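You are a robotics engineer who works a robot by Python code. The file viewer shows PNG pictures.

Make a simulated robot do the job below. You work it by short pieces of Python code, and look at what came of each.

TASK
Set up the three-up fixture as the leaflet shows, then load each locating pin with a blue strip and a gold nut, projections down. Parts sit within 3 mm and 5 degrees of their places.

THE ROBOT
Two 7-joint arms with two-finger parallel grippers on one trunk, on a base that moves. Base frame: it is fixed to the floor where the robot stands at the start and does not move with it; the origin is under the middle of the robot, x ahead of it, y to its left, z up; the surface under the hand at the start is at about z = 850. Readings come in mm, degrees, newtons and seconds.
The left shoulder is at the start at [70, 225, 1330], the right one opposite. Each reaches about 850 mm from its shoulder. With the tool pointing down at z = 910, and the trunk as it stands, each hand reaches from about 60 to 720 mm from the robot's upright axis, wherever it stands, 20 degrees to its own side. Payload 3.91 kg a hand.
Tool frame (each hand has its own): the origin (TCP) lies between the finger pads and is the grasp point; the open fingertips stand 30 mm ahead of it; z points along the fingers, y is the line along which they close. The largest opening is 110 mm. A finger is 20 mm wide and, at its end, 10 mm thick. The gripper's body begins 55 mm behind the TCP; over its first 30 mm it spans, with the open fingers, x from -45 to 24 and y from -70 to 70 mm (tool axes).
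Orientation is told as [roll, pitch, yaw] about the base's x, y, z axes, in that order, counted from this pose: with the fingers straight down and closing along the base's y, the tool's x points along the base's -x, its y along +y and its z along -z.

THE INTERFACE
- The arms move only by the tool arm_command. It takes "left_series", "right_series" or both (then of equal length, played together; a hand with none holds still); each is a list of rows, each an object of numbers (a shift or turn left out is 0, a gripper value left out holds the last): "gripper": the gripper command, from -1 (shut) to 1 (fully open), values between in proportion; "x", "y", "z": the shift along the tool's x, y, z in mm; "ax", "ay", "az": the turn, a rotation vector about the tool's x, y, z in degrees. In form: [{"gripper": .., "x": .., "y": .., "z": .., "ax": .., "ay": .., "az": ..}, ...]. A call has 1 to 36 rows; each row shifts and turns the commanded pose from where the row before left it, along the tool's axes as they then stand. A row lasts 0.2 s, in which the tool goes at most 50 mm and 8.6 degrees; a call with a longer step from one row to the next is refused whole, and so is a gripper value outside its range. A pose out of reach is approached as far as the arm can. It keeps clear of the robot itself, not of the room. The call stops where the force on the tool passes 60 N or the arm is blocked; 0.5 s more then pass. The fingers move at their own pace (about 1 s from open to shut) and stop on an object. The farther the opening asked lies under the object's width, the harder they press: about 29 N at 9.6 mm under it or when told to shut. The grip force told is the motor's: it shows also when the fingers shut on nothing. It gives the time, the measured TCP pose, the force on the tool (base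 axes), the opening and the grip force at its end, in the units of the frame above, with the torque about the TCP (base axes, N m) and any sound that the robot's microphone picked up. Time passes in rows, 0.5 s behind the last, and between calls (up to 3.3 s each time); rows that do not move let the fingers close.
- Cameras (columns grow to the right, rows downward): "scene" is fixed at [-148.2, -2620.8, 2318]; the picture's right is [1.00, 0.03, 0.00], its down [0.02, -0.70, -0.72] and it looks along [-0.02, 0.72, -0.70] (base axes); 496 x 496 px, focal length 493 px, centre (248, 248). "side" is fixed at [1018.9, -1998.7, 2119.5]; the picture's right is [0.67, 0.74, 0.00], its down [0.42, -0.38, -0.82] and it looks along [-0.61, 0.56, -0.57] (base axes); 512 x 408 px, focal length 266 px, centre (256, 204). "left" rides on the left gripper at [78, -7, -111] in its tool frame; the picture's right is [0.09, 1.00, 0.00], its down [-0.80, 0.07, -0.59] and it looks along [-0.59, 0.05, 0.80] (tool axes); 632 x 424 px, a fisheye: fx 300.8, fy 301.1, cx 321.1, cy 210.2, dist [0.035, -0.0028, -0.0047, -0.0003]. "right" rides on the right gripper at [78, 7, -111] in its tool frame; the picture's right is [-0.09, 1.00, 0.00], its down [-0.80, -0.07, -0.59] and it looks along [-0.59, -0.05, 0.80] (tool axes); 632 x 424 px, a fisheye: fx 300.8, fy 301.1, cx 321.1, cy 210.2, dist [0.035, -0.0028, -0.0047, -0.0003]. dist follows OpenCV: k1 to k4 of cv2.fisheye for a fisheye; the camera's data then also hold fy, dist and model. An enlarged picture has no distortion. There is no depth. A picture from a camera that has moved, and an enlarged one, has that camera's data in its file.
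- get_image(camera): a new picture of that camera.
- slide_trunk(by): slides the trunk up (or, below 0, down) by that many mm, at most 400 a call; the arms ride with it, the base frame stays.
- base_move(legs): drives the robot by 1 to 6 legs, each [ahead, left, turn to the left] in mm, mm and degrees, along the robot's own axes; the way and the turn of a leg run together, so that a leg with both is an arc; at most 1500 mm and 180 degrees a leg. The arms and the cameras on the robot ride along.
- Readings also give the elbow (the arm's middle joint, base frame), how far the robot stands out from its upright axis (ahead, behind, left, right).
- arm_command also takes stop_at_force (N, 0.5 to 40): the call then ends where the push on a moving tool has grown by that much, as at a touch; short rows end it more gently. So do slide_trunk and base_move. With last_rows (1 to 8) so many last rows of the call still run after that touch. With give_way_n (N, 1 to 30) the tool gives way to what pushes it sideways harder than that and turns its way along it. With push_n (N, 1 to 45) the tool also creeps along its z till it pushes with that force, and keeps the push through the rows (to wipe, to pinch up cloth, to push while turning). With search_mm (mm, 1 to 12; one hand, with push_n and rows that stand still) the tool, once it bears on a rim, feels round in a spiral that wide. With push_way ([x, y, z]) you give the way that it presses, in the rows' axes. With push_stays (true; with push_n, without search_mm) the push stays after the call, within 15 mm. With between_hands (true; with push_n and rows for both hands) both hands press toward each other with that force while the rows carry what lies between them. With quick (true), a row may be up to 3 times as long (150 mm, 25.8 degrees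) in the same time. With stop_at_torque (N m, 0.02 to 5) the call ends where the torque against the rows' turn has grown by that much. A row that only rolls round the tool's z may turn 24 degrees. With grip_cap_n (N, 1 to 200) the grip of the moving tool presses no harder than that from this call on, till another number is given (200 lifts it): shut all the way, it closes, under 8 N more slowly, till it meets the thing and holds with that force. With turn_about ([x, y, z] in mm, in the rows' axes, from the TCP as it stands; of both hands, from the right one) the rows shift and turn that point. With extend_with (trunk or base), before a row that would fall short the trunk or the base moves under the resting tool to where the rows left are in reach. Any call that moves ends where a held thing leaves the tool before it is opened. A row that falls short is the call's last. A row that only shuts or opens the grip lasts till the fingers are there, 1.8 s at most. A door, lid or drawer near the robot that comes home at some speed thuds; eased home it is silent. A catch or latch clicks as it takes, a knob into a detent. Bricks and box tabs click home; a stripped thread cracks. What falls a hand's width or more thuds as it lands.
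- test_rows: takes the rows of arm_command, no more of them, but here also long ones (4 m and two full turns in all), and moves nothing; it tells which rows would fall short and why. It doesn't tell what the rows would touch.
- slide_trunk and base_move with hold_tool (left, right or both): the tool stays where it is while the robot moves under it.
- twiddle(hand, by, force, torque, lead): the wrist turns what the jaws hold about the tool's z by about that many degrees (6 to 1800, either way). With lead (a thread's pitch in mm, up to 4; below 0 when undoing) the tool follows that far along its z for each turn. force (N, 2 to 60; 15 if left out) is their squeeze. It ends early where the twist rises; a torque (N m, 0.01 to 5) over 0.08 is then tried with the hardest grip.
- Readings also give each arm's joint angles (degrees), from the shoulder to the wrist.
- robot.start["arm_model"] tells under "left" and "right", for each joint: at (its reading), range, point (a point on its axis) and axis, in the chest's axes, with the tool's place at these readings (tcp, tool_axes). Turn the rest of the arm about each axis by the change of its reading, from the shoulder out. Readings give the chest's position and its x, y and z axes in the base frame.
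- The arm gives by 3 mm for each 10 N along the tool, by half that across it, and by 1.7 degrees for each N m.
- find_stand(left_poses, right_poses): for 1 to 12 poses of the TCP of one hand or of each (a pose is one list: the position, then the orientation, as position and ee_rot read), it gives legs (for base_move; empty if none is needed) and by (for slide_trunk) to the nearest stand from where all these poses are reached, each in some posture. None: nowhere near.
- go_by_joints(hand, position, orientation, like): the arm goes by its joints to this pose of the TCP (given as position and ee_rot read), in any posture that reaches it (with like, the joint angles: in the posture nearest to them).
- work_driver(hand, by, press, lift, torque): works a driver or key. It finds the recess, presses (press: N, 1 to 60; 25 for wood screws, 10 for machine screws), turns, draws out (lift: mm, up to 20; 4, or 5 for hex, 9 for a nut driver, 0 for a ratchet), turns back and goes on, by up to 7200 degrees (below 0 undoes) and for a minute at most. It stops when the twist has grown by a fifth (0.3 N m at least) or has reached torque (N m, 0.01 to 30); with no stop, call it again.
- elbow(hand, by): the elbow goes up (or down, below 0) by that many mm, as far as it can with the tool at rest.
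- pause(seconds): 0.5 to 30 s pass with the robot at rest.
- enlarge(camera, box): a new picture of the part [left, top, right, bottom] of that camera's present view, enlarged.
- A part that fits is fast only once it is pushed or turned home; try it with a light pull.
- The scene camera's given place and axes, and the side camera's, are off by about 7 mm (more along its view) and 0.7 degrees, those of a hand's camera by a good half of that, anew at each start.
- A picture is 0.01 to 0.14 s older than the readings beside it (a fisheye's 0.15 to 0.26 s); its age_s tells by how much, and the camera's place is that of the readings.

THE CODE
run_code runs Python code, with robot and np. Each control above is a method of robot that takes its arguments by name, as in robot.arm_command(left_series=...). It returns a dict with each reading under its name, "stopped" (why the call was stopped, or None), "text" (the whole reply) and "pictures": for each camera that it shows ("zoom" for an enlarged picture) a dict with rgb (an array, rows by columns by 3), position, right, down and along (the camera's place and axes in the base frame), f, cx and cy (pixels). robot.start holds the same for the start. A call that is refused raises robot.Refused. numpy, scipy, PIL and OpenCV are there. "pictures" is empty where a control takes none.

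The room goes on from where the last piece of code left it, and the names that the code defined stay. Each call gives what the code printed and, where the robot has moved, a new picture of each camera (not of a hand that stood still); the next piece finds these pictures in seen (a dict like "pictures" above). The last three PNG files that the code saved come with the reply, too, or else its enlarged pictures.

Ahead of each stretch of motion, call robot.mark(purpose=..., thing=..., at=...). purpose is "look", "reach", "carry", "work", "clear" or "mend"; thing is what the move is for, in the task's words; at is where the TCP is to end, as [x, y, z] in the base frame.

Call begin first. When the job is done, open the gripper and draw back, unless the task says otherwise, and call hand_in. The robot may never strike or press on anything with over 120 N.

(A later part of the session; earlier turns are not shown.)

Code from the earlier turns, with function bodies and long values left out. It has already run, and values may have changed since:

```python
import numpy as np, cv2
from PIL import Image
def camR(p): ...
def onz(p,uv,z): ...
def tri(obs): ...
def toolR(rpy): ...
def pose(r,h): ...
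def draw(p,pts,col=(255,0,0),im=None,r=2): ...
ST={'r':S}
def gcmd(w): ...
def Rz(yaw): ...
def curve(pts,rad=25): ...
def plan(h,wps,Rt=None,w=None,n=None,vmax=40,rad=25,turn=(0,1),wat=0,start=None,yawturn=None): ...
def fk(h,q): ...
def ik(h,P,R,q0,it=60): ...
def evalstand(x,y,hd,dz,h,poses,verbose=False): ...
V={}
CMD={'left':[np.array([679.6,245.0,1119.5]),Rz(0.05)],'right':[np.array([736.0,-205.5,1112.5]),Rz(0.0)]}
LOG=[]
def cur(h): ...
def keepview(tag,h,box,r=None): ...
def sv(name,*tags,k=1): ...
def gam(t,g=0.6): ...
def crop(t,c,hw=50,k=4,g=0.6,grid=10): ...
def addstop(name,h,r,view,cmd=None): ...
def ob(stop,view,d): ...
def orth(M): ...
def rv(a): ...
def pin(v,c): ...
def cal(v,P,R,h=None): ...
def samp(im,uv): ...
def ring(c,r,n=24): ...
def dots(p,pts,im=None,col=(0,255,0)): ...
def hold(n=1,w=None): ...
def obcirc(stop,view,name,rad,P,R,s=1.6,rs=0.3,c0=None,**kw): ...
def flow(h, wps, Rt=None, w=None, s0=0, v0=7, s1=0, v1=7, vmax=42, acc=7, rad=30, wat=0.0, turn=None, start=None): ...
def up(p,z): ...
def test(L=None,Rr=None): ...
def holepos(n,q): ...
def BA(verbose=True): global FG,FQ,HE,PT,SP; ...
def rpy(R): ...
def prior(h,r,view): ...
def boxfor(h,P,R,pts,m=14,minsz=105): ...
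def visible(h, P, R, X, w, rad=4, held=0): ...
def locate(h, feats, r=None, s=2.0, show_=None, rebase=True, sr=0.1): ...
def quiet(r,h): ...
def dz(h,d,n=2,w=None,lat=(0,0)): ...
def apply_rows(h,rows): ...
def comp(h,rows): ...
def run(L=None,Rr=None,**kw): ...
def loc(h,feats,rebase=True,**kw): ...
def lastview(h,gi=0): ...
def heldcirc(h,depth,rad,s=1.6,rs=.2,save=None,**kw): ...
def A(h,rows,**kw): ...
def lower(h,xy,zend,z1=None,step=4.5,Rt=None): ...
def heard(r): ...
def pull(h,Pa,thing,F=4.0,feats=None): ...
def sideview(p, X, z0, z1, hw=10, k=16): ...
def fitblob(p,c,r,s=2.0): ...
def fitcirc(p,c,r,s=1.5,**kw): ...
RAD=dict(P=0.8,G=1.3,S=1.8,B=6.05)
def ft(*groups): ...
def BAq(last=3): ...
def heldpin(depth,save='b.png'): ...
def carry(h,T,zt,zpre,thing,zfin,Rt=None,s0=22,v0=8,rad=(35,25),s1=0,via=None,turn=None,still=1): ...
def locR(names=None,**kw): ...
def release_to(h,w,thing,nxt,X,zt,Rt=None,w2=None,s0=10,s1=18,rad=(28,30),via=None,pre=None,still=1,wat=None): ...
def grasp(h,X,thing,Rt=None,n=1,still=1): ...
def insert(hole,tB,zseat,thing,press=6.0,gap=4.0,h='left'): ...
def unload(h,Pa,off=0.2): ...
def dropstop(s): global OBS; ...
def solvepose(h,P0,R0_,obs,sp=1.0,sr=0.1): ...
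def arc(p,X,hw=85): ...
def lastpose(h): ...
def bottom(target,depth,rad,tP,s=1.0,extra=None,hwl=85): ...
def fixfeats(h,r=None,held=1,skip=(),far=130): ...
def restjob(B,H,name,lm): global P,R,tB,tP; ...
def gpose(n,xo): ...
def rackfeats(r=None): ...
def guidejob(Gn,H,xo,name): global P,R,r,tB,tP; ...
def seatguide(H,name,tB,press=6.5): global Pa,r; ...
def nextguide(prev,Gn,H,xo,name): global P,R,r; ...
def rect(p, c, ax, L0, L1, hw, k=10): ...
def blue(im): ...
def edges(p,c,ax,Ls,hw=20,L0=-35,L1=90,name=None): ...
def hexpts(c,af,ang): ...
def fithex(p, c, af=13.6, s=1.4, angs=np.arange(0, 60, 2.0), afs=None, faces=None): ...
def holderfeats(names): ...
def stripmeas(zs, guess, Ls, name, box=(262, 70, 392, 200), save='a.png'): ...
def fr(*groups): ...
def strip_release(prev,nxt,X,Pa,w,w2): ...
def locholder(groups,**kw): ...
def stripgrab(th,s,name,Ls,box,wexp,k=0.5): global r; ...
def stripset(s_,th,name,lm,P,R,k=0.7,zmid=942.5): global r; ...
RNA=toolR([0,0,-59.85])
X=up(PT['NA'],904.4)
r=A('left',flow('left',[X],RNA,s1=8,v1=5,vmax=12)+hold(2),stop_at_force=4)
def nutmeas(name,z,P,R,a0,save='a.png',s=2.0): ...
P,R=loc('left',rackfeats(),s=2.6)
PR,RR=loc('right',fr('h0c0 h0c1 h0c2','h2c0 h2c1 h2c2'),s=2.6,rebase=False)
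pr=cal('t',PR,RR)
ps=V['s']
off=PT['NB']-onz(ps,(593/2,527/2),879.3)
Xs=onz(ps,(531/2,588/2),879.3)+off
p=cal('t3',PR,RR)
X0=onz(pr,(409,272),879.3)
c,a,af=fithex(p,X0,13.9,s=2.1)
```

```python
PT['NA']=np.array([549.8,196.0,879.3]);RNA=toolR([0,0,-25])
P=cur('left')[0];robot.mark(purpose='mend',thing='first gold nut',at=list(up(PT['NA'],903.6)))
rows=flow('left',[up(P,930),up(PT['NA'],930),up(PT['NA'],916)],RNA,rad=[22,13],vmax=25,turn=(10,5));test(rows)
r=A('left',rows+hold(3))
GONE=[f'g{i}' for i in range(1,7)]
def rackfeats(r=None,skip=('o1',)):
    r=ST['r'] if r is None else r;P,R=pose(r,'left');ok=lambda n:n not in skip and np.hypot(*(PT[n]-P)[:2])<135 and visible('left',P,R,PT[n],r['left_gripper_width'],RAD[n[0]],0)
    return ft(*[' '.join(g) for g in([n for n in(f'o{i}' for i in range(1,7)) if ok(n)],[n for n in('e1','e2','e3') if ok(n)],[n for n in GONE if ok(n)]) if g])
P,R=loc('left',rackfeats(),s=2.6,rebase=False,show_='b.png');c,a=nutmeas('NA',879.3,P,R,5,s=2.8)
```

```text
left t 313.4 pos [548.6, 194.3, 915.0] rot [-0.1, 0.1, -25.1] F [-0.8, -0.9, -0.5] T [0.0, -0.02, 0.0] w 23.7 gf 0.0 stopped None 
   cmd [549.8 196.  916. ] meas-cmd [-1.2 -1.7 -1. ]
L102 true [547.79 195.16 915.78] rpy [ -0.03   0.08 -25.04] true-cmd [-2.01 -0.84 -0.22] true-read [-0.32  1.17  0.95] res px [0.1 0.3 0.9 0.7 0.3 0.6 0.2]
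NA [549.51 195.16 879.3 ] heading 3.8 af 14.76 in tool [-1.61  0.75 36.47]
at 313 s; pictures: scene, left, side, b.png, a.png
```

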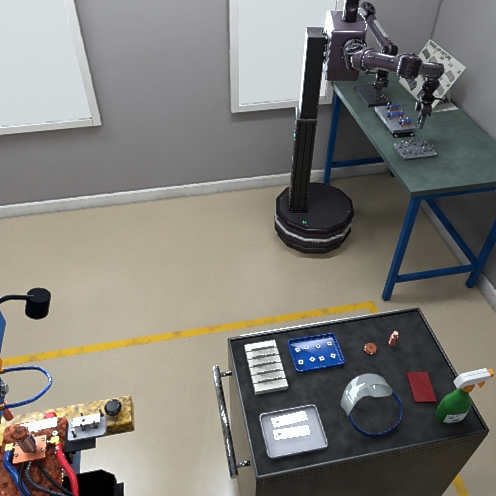

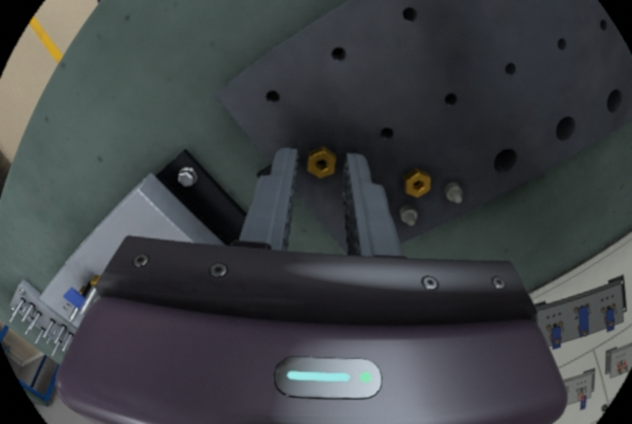

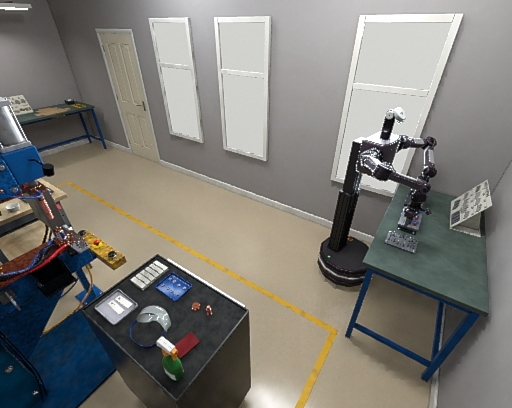

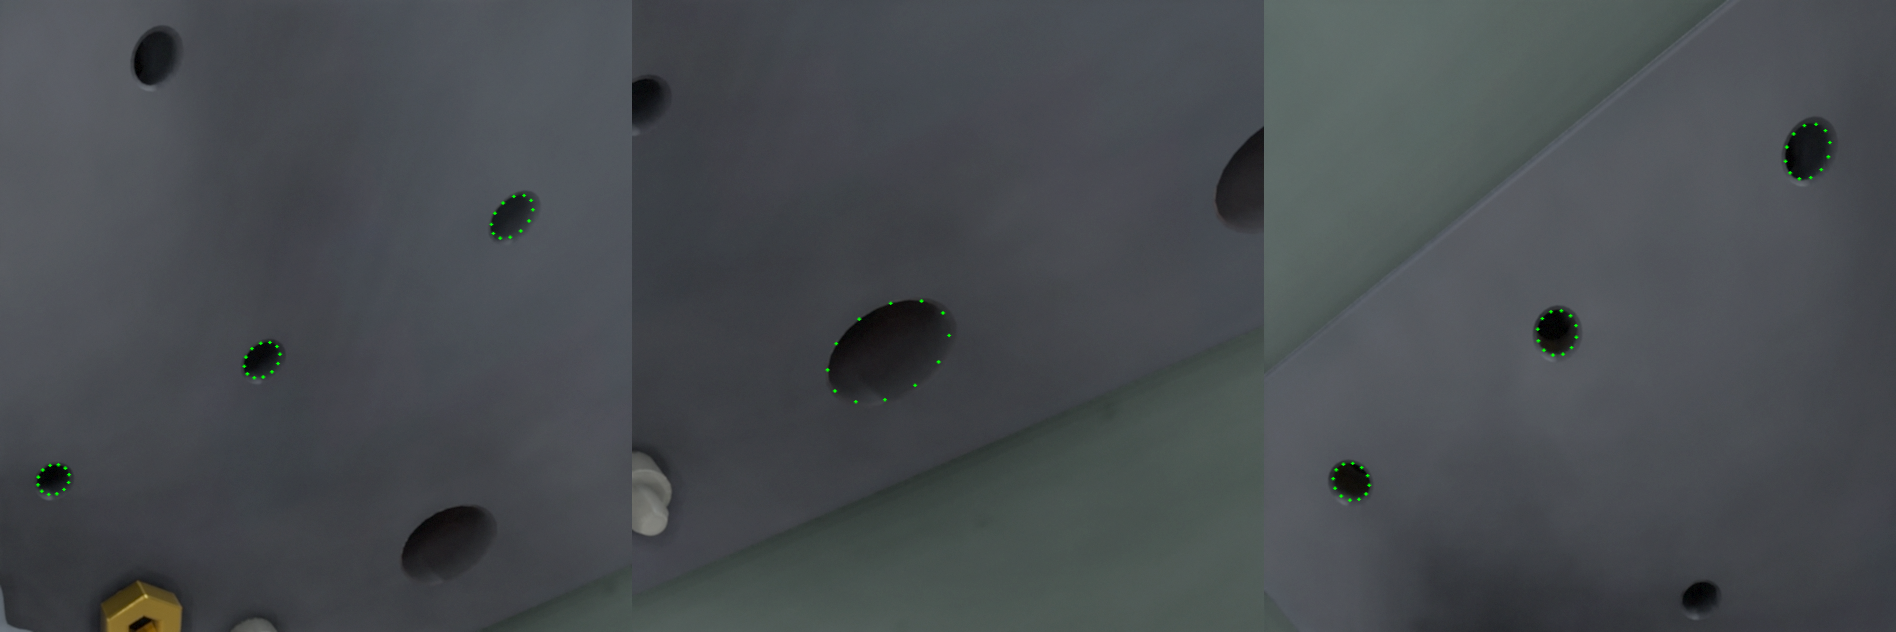

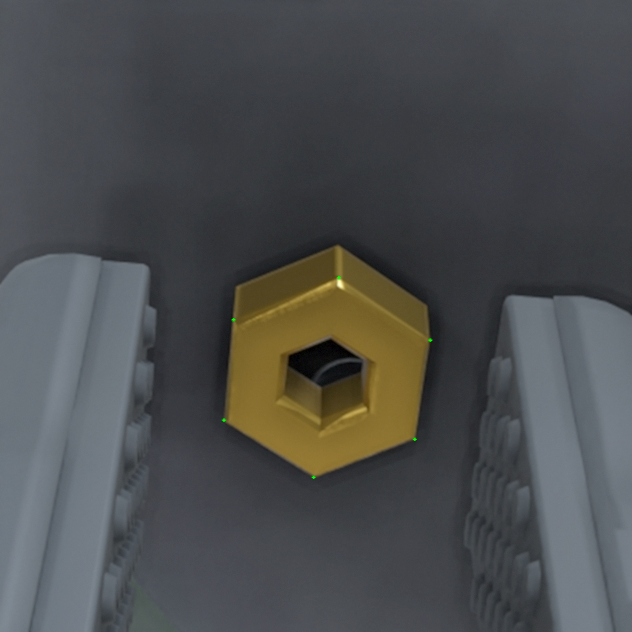

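```python
P,R=loc('left',rackfeats(),rebase=False)
print(P,R)
c,a=nutmeas('NA',879.3,P,R,3.8,save='a.png')
g=robot.get_image(camera='left')
Image.fromarray(g['pictures']['left']['rgb']).resize((1264,848),Image.BICUBIC).save('b.png')
print({k:PT[k] for k in PT if k[0] in 'NS' or k.startswith('tip')})
```

```text
L103 true [547.79 195.16 915.78] rpy [ -0.04   0.08 -25.04] true-cmd [-2.01 -0.84 -0.21] true-read [-0.32  1.17  0.96] res px [0.2 0.3 0.8 0.8 0.4 0.6 0.2]
[547.79 195.16 915.78] [[-0.91  0.42 -0.  ]
 [ 0.42  0.91  0.  ]
 [ 0.   -0.   -1.  ]]
NA [549.52 195.16 879.3 ] heading 3.8 af 14.76 in tool [-1.62  0.75 36.48]
{'NA': array([549.8, 196. , 879.3]), 'NB': array([580.3, 244.1, 878.5]), 'S1': array([609.94, 203.96, 884.3 ]), 'S2': array([602.47, 235.11, 884.99]), 'S3': array([595.22, 266.11, 885.07]), 'NC': array([610.2 , 204.05, 885.  ]), 'tip0': array([ 667.1 , -101.96,  935.35]), 'tip1': array([647.49, -19.27, 935.35]), 'tip2': array([627.87,  63.41, 935.35])}
at 313 s; pictures: a.png, b.png
```

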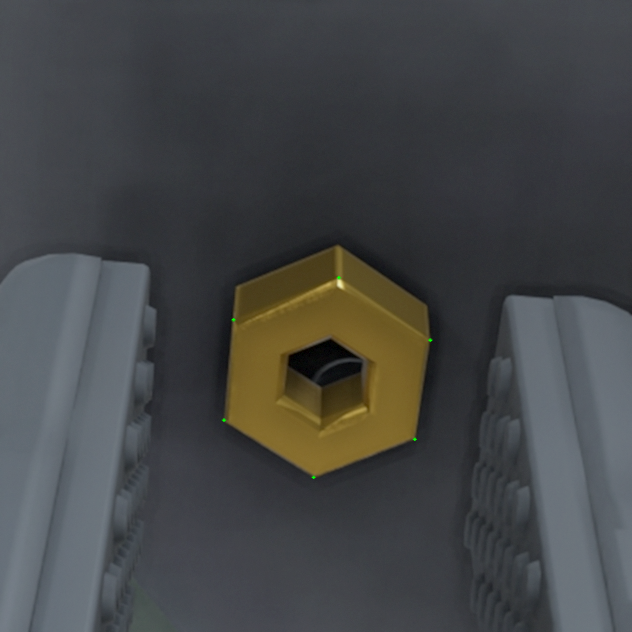

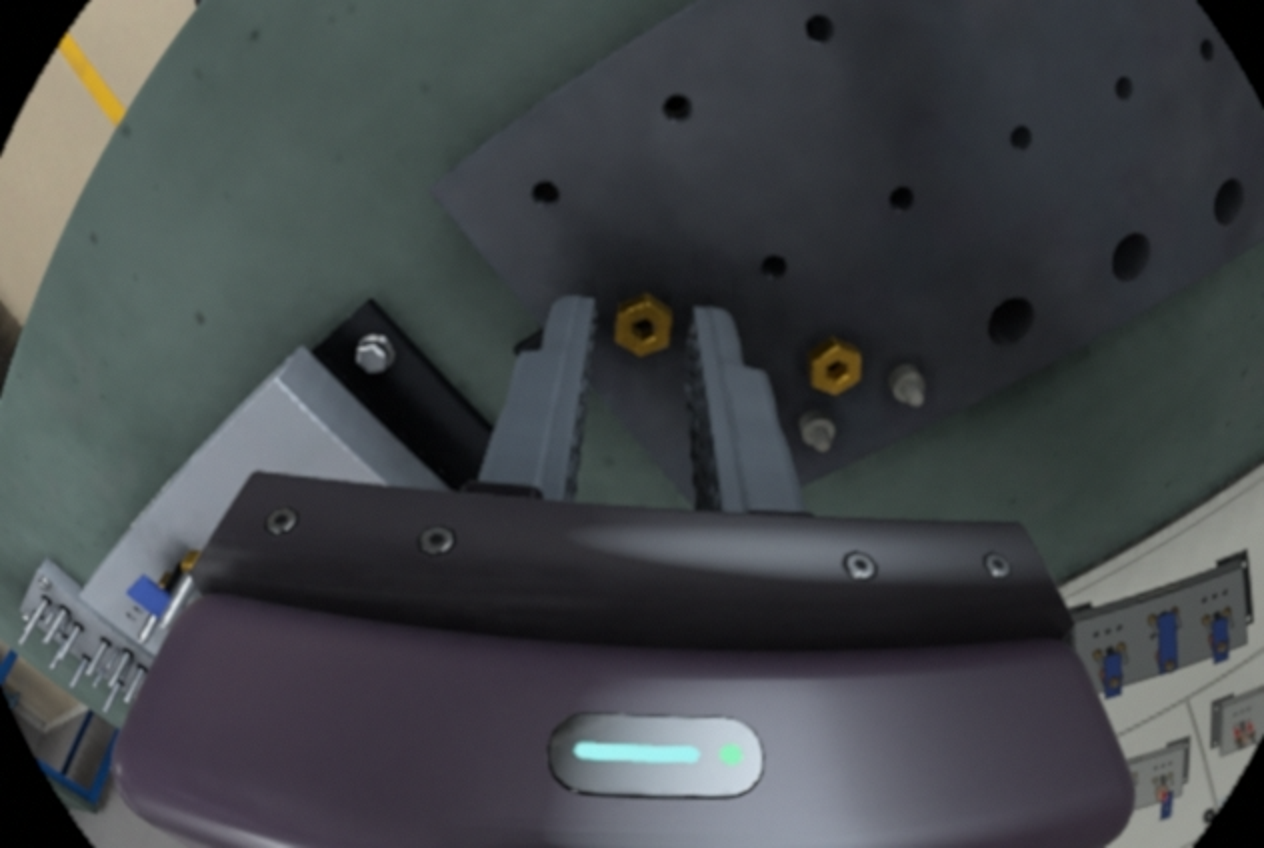

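```python
print({k:PT[k] for k in PT if k[0] in 'oe'}, GONE, RAD)
keepview('n2','left',(303,145,341,183));p=cal('n2',P,R)
im=gam(p['rgb'],.5)
sv('a.png',im,dots(p,ring(PT['o1'],RAD['o'],24),im.copy()))
```

```text
{'o1': array([555.39, 195.22, 871.4 ]), 'o2': array([546.22, 234.16, 871.4 ]), 'o3': array([537.05, 273.09, 871.4 ]), 'o4': array([527.89, 312.03, 871.4 ]), 'o5': array([518.72, 350.96, 871.4 ]), 'o6': array([509.55, 389.9 , 871.4 ]), 'e1': array([586.11, 305.07, 871.4 ]), 'e2': array([574.65, 353.73, 871.4 ]), 'e3': array([563.19, 402.4 , 871.4 ]), 'el0': array([ 667.1 , -101.96,  911.25]), 'el1': array([647.49, -19.27, 911.25]), 'el2': array([627.87,  63.41, 911.25])} ['g1', 'g2', 'g3', 'g4', 'g5', 'g6'] {'P': 0.8, 'G': 1.3, 'S': 1.8, 'B': 6.05, 'o': 3.0, 'e': 8.3, 'g': 3.0}
at 313 s; pictures: a.png
```

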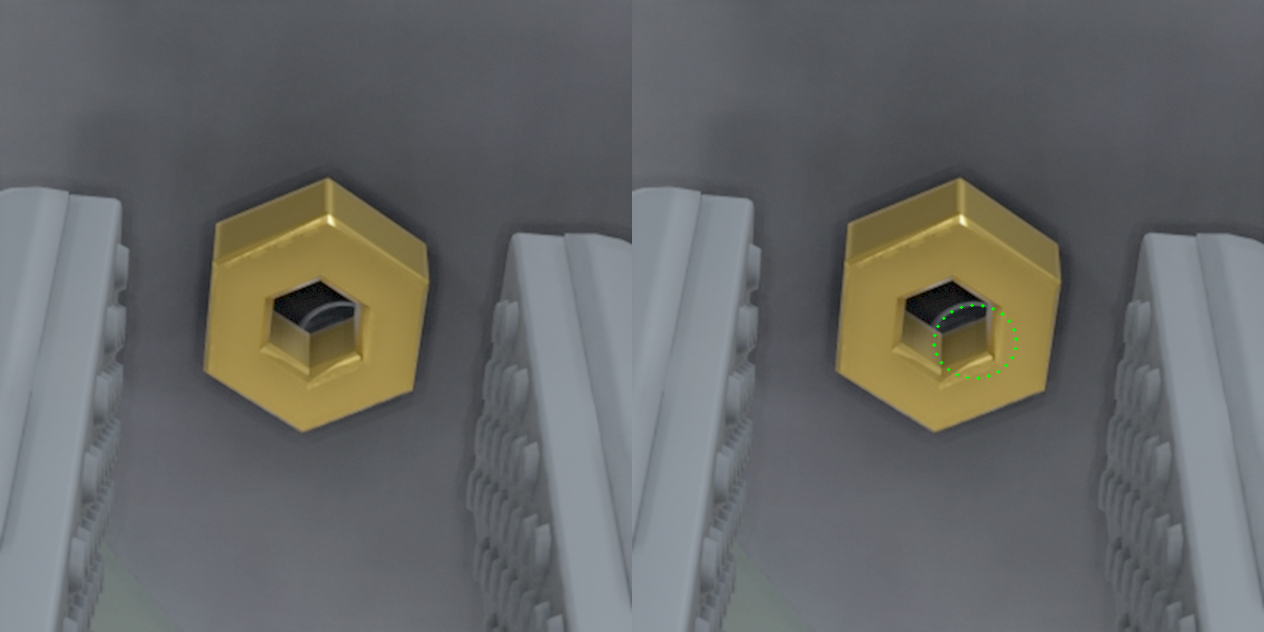

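```python
RNA=toolR([0,0,-26.2])
robot.mark(purpose='reach',thing='gold nut',at=[549.5,195.2,903.6])
r=A('left',lower('left',(550.4,195.7),903.7,z1=912,step=3,Rt=RNA)+hold(3),stop_at_force=4)
print(r['stopped'])
P,R=loc('left',rackfeats(),rebase=False)
c,a=nutmeas('NA',879.3,P,R,3.8,save='a.png')
```

```text
left t 315.2 pos [550.9, 193.6, 903.2] rot [-0.2, 0.1, -26.3] F [-0.2, -0.4, -0.4] T [0.02, -0.01, -0.01] w 23.7 gf 0.0 stopped None 
   cmd [550.4 195.7 903.7] meas-cmd [ 0.5 -2.1 -0.5]
None
L104 true [549.37 194.38 903.76] rpy [ -0.08   0.15 -26.37] true-cmd [-1.03 -1.32  0.06] true-read [-0.52  0.78  0.44] res px [0.2 0.3 0.7 1.1 0.5 0.4]
NA [549.55 195.16 879.3 ] heading 3.8 af 14.75 in tool [ 0.12  0.8  24.46]
at 315 s; pictures: scene, left, side, a.png
```

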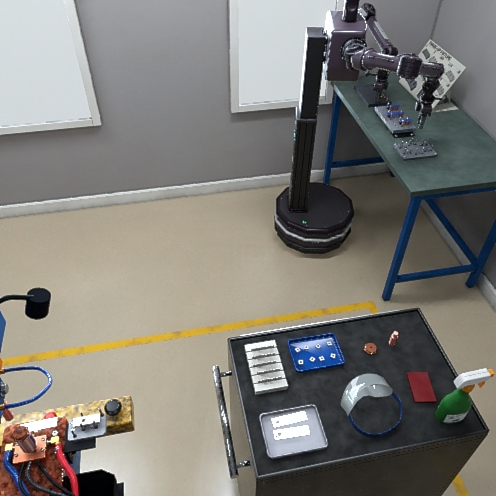

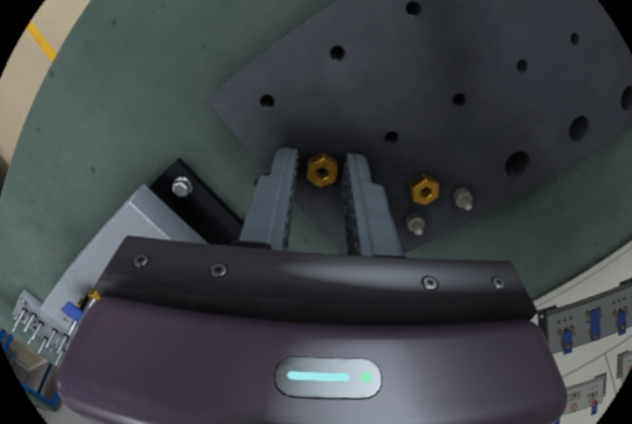

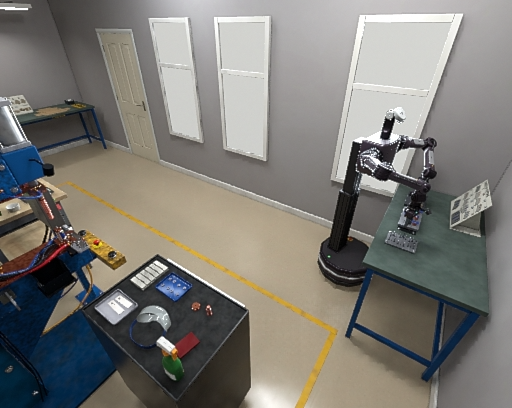

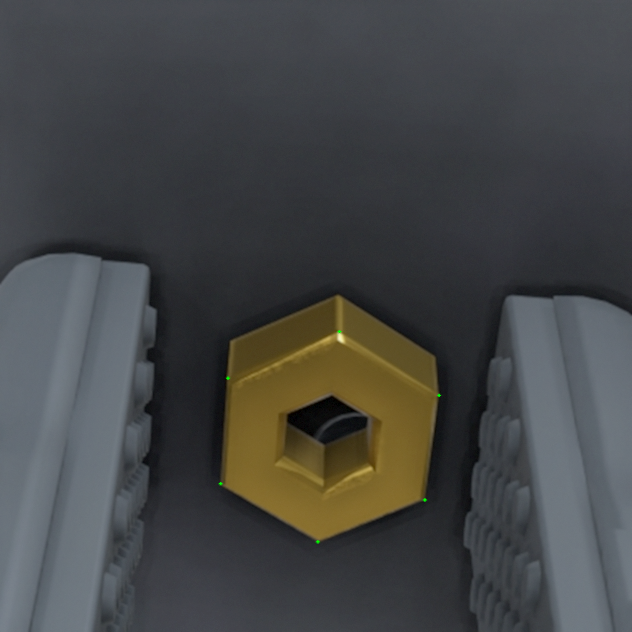

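```python
robot.mark(purpose='reach',thing='gold nut',at=[549.5,195.2,903.6])
r=A('left',plan('left',[cur('left')[0]+np.array([0.1,0.4,-0.2])],n=1)+hold(1,0)+hold(3),grip_cap_n=16)
P,R=loc('left',rackfeats(),rebase=False)
c,a=nutmeas('NA',879.3,P,R,3.8,save='a.png')
```

```text
left t 316.9 pos [549.7, 195.2, 903.0] rot [-0.1, 0.0, -26.3] F [2.2, 0.7, 0.0] T [-0.02, -0.01, 0.04] w 16.2 gf 14.2 stopped None 
   cmd [550.5 196.1 903.5] meas-cmd [-0.8 -0.9 -0.5]
L105 true [549.72 194.59 903.39] rpy [ -0.07  -0.01 -26.37] true-cmd [-0.78 -1.51 -0.11] true-read [-0.05 -0.75  0.91] res px [0.3 0.3 0.7 0.9 0.4 0.4]
NA [549.7  194.51 879.3 ] heading 4.1 af 14.78 in tool [-0.01 -0.05 24.09]
at 317 s; pictures: scene, left, side, a.png
```

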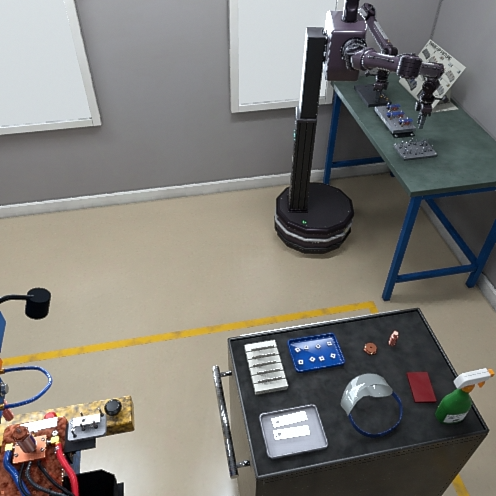

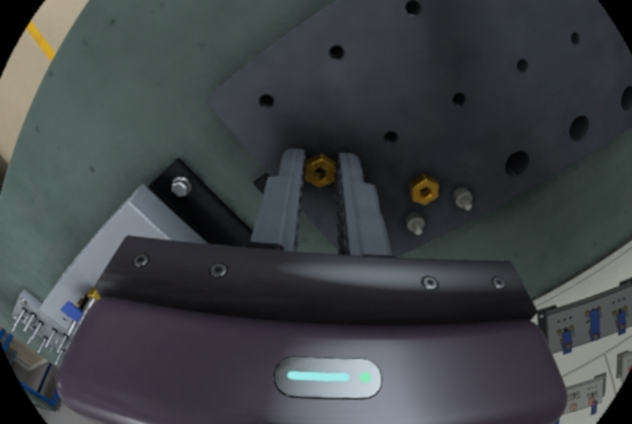

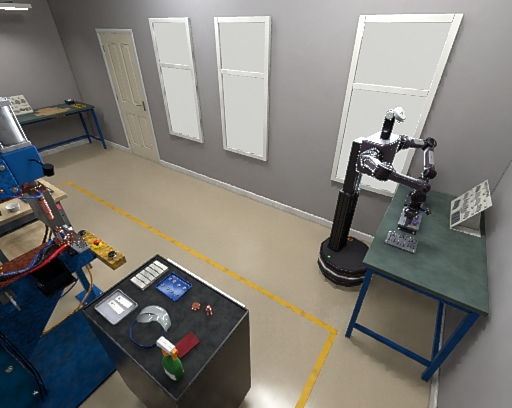

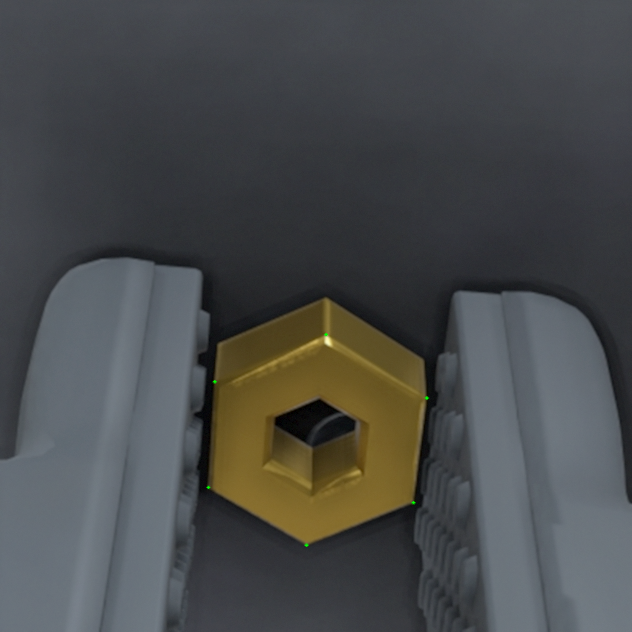

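```python
last=None
for h,Pc,Rc,r_ in LOG:
    if h=='left':
        k=[x for x in r_ if 'grip' in x and x.startswith('left')]
        w_,g_=r_['left_gripper_width'],[r_[x] for x in k if 'force' in x][0]
        if g_>3 and (last is None or abs(last-w_)>0.5): print(round(r_['clock']),Pc.round(0),round(w_,2),round(g_,1))
        last=w_ if g_>3 else None
keepview('n2','left',(303,152,341,190));sv('a.png',gam(V['n2']['rgb'],.6))
print(ST['r']['text'])
```

```text
10 [585. 305. 906.] 29.5 29.2
30 [574. 354. 906.] 29.4 29.1
46 [563. 402. 906.] 29.5 28.4
60 [555. 195. 906.] 4.7 29.5
77 [546. 234. 906.] 4.8 28.9
92 [537. 273. 906.] 5.0 28.9
107 [528. 312. 906.] 12.1 29.4
124 [518. 351. 907.] 11.6 28.9
140 [509. 390. 907.] 11.5 29.1
155 [507. 181. 916.] 4.5 28.8
170 [497. 226. 915.] 4.6 29.2
186 [489. 259. 915.] 4.6 28.9
202 [479. 303. 915.] 4.6 28.9
219 [471. 336. 915.] 4.6 28.7
235 [460. 381. 915.] 4.3 29.3
317 [551. 196. 903.] 16.2 14.2
clock: 316.9
left_position: [549.7, 195.2, 903.0]
left_ee_rot: [-0.1, 0.0, -26.3]
left_force: [2.2, 0.7, 0.0]
left_mean force: [-0.03, 0.11, 0.59]
left_ft_torque: [-0.02, -0.01, 0.04]
left_gripper_width: 16.2
left_grip_force: 14.2
left_joint angles: [78.9, 62.5, -115.1, 118.5, -60.3, -20.7, 115.3]
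left_elbow: [436.6, 428.3, 1301.9]
right_position: [669.6, -309.5, 1028.8]
right_ee_rot: [0.0, 0.0, 175.9]
right_force: [0.2, 0.6, 0.3]
right_mean force: [-0.22, 0.29, -0.27]
right_ft_torque: [0.02, -0.02, 0.02]
right_gripper_width: 38.2
right_grip_force: 0.2
right_joint angles: [108.7, 50.9, -123.2, 108.0, -68.8, 5.4, -31.2]
right_elbow: [482.3, -506.3, 1393.8]
left joints allow a turn about the tool's z of: [290.0, -60.0]
trunk travel left (down, up): [-835.0, 105.0]
robot x, y, heading: [214.0, -57.5, 0.1]
stands out: [557.0, 265.0, 558.0, 526.0]
chest position: [221.2, -58.7, 1340.4]
chest axes: [[1.0, -0.0001, -0.0037], [0.0001, 1.0, -0.0001], [0.0037, 0.0001, 1.0]]
at 317 s; pictures: a.png
```

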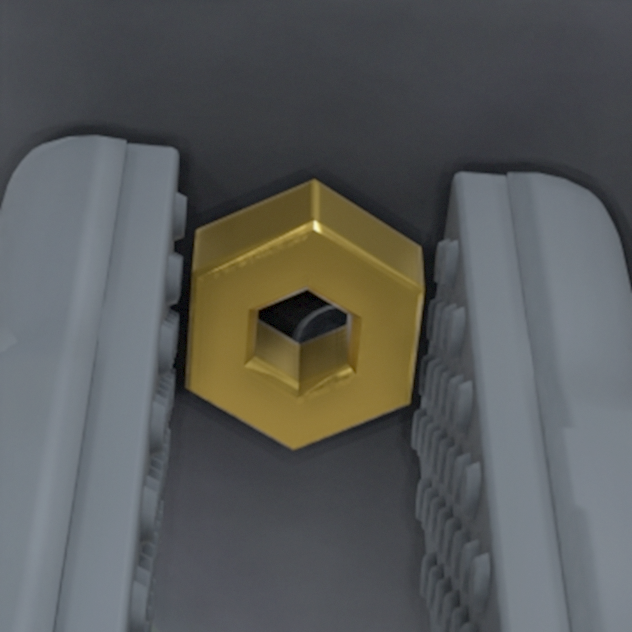

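```python
RN=toolR([0,0,-46.65])
for s_,gs in (('h0a','h0b0 h0b1 h0b2'),('h1a','h1c0 h1c1 h1c2'),('h2a','h2b0 h2b1 h2b2')):
    print(s_,[ (RN.T@(PT[g]-PT[s_]))[:2].round(1) for g in gs.split()])
T0=PT['tip0']
r=carry('left',T0,992,973,'gold nut',945.5,Rt=RN,s0=8,v0=8,rad=(40,18),still=4)
P,R=loc('left',fr('h0c0 h0c1 h0c2','h2c0 h2c1 h2c2'),rebase=False,show_='b.png')
keepview('n','left',(278,115,363,200));sv('a.png',gam(V['n']['rgb'],.7))
```

```text
h0a [array([  2.8, -39.8]), array([ 17.9, -31.1]), array([ 33.1, -22.3])]
h1a [array([ 18.8, -67.5]), array([ 33.9, -58.8]), array([ 49.1, -50. ])]
h2a [array([  2.8, -39.8]), array([ 17.9, -31.1]), array([ 33.1, -22.3])]
left t 322.2 pos [666.3, -101.7, 971.9] rot [0.0, 0.0, -46.7] F [0.1, 0.3, 0.7] T [0.01, -0.01, -0.01] w 16.2 gf 14.3 stopped None 
   cmd [ 667.1  -101.96  973.  ] meas-cmd [-0.8   0.26 -1.1 ]
L106 true [ 666.66 -102.29  971.49] rpy [ -0.02  -0.05 -46.88] true-cmd [-0.44 -0.33 -1.51] true-read [-0.35 -0.97 -0.11] res px [0.2 0.1 0.6 8.4 3.9 0.4]
at 322 s; pictures: scene, left, side, b.png, a.png
```

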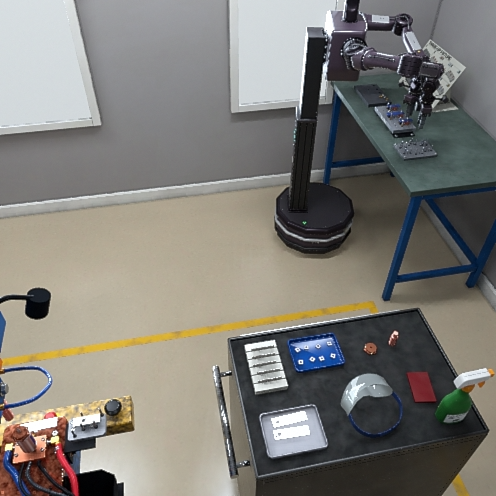

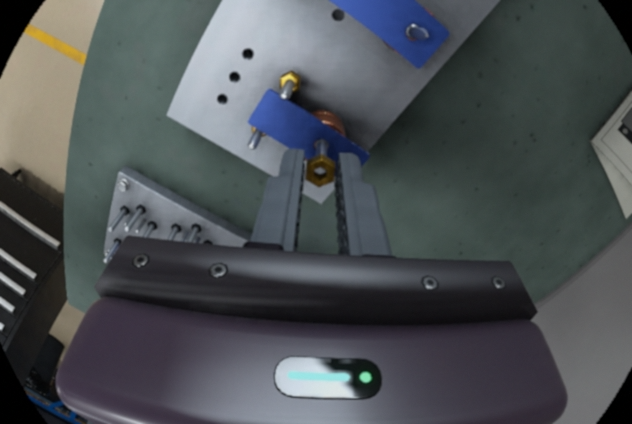

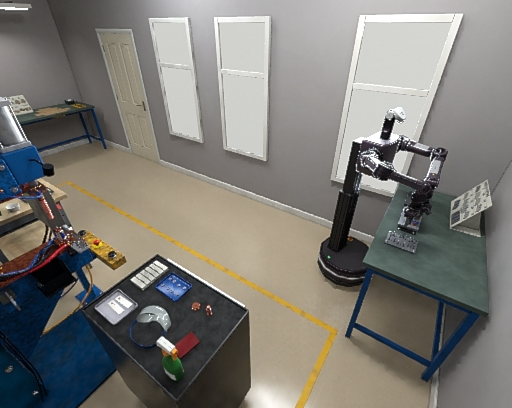

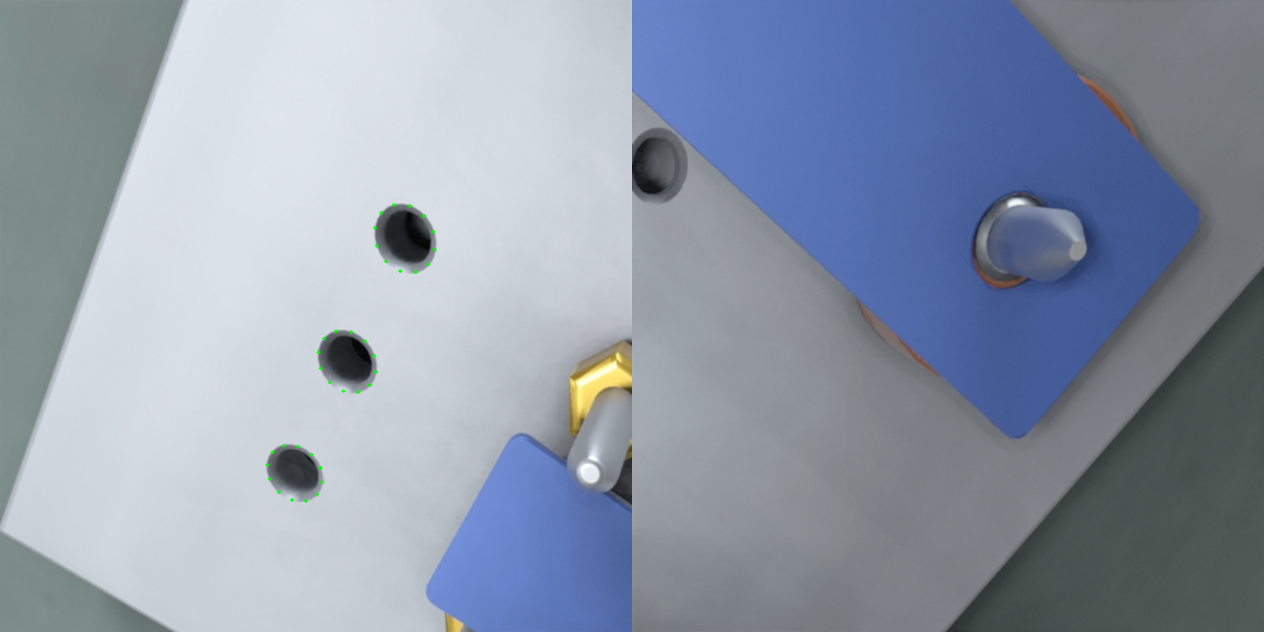

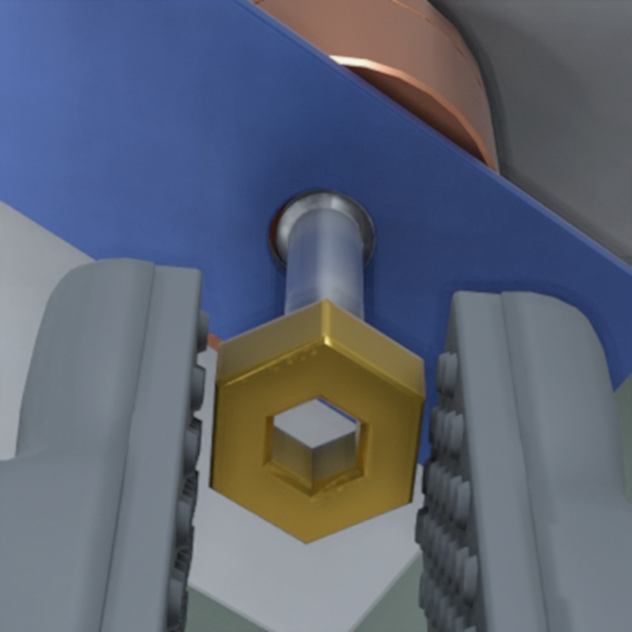

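```python
dropstop('L106')
F0=fr('h0c0 h0c1 h0c2','h1b0')+[[(None,PT['tip1'],0.8)]]
P,R=loc('left',F0,rebase=False,show_='b.png',s=1.2)
def inhand(P,R,zt=24.1,x0=0.,save='a.png',extra=None):
    keepview('n','left',(278,115,363,200));p=cal('n',P,R)
    yaw=rpy(R)[2];c,a,af=fithex(p,P+R@np.array([x0,0,zt]),14.7,s=1.4,angs=(yaw+30)+np.arange(-6,7,2.))
    print('nut',c,'heading',round(a%60,1),'af',round(af,2),'in tool',R.T@(c-P))
    sv(save,dots(p,np.vstack([hexpts(c,af,a)]+(extra or []))));return c,a
ex=[ring(up(T0,913.2),3.1,16),ring(up(T0,912.5),4.3,16),ring(up(T0,926.3),3.1,16),T0[None]]
c,a=inhand(P,R,extra=ex);print('nut-pin',(c-T0))
```

```text
L107 true [ 666.56 -102.14  971.5 ] rpy [  0.    -0.06 -46.72] true-cmd [-0.54 -0.18 -1.5 ] true-read [-0.45 -0.82 -0.1 ] res px [0.  0.  0.1 0.7 0.7]
nut [ 666.56 -102.27  947.4 ] heading 43.7 af 14.63 in tool [-0.07 -0.09 24.1 ]
nut-pin [-0.54 -0.31 12.05]
at 322 s; pictures: b.png, a.png
```

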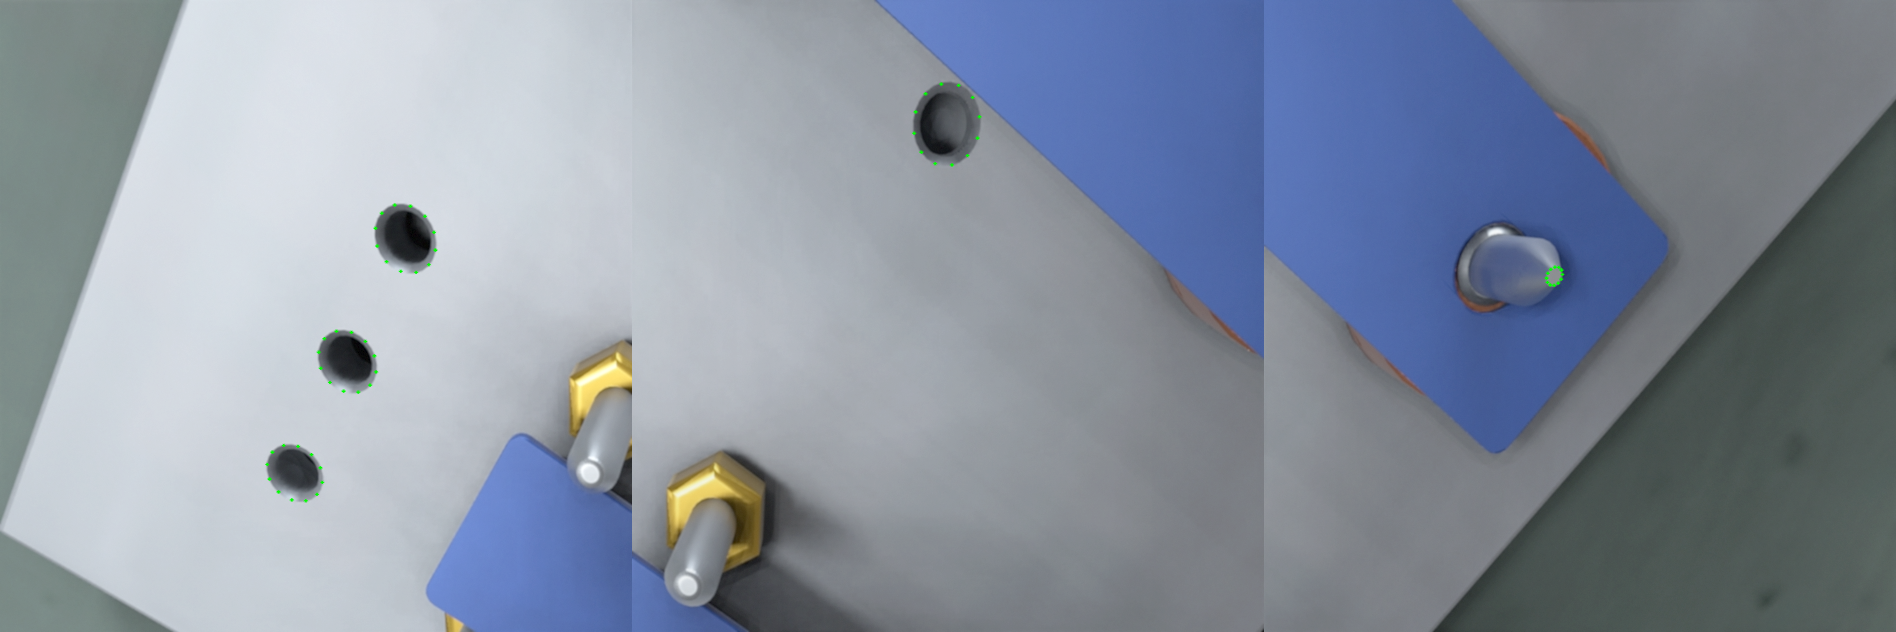

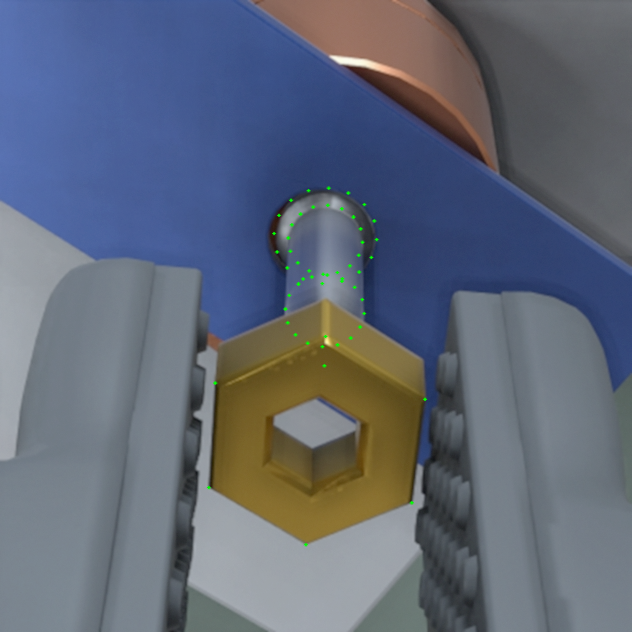

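```python
xy=cur('left')[0][:2]+np.array([0.4,0.2])
robot.mark(purpose='carry',thing='gold nut',at=[667.1,-101.96,945.3])
r=A('left',lower('left',xy,947.2,z1=970,step=3.3)+hold(3),stop_at_force=4)
print(r['stopped'],r.get('left_mean force'))
P,R=loc('left',fr('h0c0 h0c1 h0c2','h1b0'),rebase=False,s=1.5)
c,a=inhand(P,R,extra=[T0[None]]);print('nut-pin',(c-T0))
```

```text
left t 324.7 pos [666.9, -102.5, 945.5] rot [0.0, 0.0, -46.7] F [0.2, 0.3, -0.2] T [0.0, 0.03, 0.0] w 16.2 gf 14.1 stopped None 
   cmd [ 667.5  -101.76  947.2 ] meas-cmd [-0.6  -0.74 -1.7 ]
None [-0.08, 0.0, 0.13]
L108 true [ 666.81 -101.69  945.12] rpy [ -0.02   0.01 -46.78] true-cmd [-0.69  0.07 -2.08] true-read [ 0.21  0.63 -0.02] res px [0.3 0.1 0.2 0.3]
nut [ 666.81 -101.76  921.02] heading 43.8 af 14.75 in tool [-0.05 -0.04 24.1 ]
nut-pin [ -0.29   0.2  -14.33]
at 325 s; pictures: scene, left, side, a.png
```

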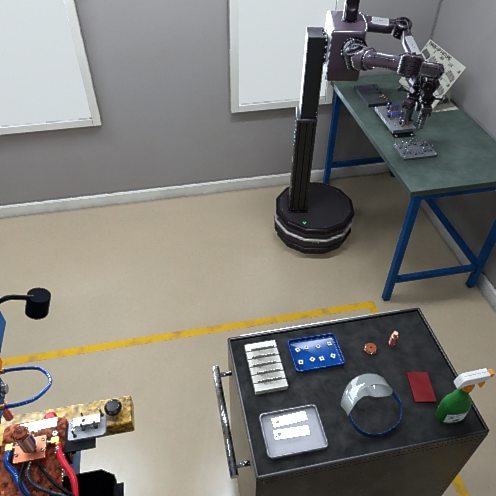

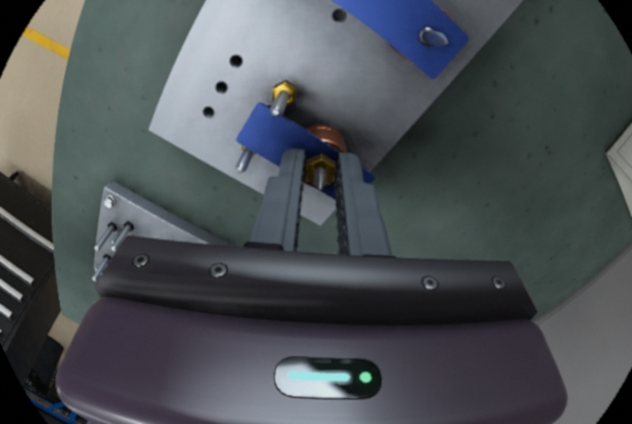

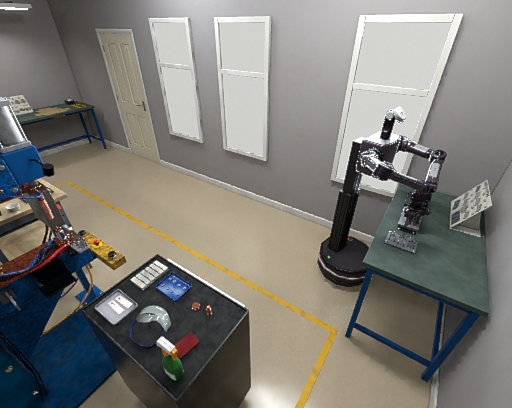

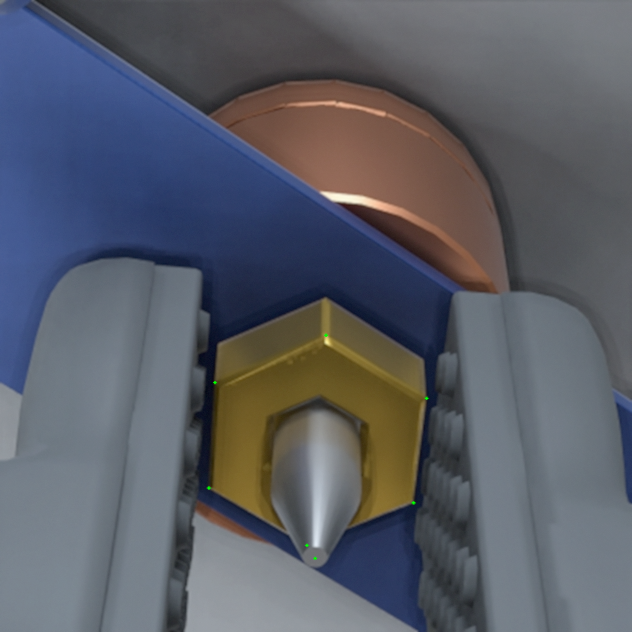

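```python
r=A('left',[dict(z=0.6) for _ in range(3)]+hold(3),stop_at_force=2.5)
print(r['stopped'],r.get('left_mean force'))
P,R=loc('left',fr('h0c0 h0c1 h0c2','h1b0'),rebase=False,s=1.5)
c,a=inhand(P,R,extra=[T0[None]]);print('nut-pin',(c-T0))
```

```text
left t 326.1 pos [666.4, -101.5, 943.9] rot [0.0, 0.0, -46.7] F [0.2, 0.0, 2.4] T [-0.01, 0.02, 0.01] w 16.2 gf 13.9 stopped None 
   cmd [ 667.5  -101.76  945.4 ] meas-cmd [-1.1   0.26 -1.5 ]
None [0.05, -0.19, 1.7]
L109 true [ 666.76 -101.47  944.28] rpy [  0.02  -0.03 -46.75] true-cmd [-0.74  0.29 -1.12] true-read [0.36 0.2  0.11] res px [0.1 0.1 0.  0. ]
nut [ 666.79 -101.54  920.18] heading 44.1 af 14.77 in tool [-0.06 -0.04 24.1 ]
nut-pin [ -0.31   0.42 -15.17]
at 326 s; pictures: scene, side, a.png
```

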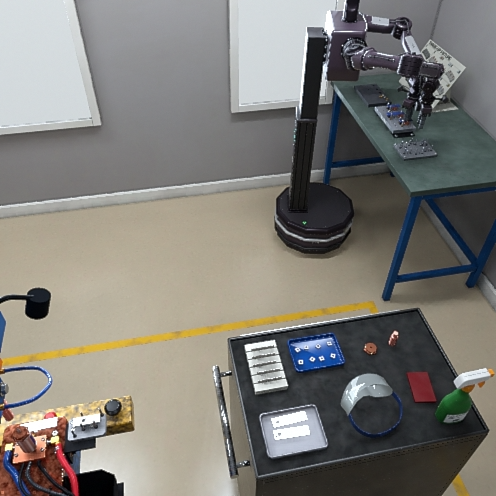

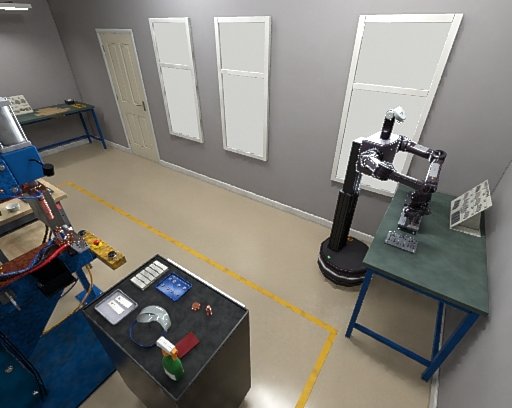

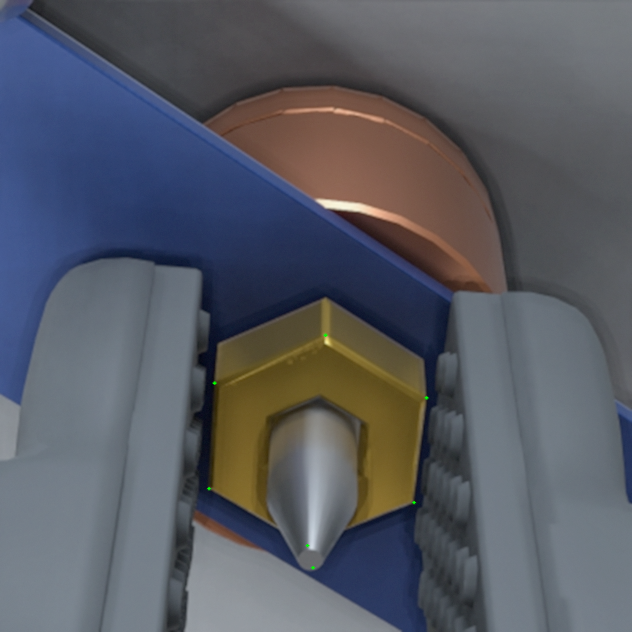

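```python
RNB=toolR([0,0,-3])
XB=up(PT['NB']-RNB@np.array([-4.5,0,0]),918)
print(XB,[ (RNB.T@(PT[s_]-XB))[:2].round(1) for s_ in('S1','S2','S3')])
r=release_to('left',22.5,'gold nut','gold nut',XB,994,Rt=RNB,s0=22,s1=12,rad=(24,45),still=4)
P,R=loc('left',rackfeats(skip=()),rebase=False)
c,a=nutmeas('NB',879.0,P,R,20,save='a.png',s=2.5)
```

```text
[575.81 244.34 918.  ] [array([-36.2, -38.5]), array([-27.1,  -7.8]), array([-18.2,  22.8])]
left t 327.7 pos [666.7, -101.9, 943.6] rot [0.0, 0.2, -46.7] F [-1.8, 0.6, 2.9] T [0.02, -0.03, 0.0] w 22.0 gf 0.2 stopped None 
   cmd [ 667.5  -101.76  945.4 ] meas-cmd [-0.8  -0.14 -1.8 ]
left t 333.4 pos [575.4, 244.2, 917.0] rot [0.0, 0.1, -3.0] F [0.4, 1.4, 0.5] T [-0.02, -0.01, 0.02] w 22.1 gf 0.0 stopped None 
   cmd [575.81 244.34 918.  ] meas-cmd [-0.41 -0.14 -1.  ]
L110 true [575.74 244.61 918.23] rpy [ 0.03  0.1  -3.11] true-cmd [-0.07  0.27  0.23] true-read [-0.29  0.73  0.92] res px [0.7 0.9 1.2 0.7 1.1 0.3 0.9 0.1 0.6]
NB [580.62 243.96 879.  ] heading 19.5 af 14.79 in tool [-4.97 -0.4  39.22]
at 333 s; pictures: scene, left, side, a.png
```

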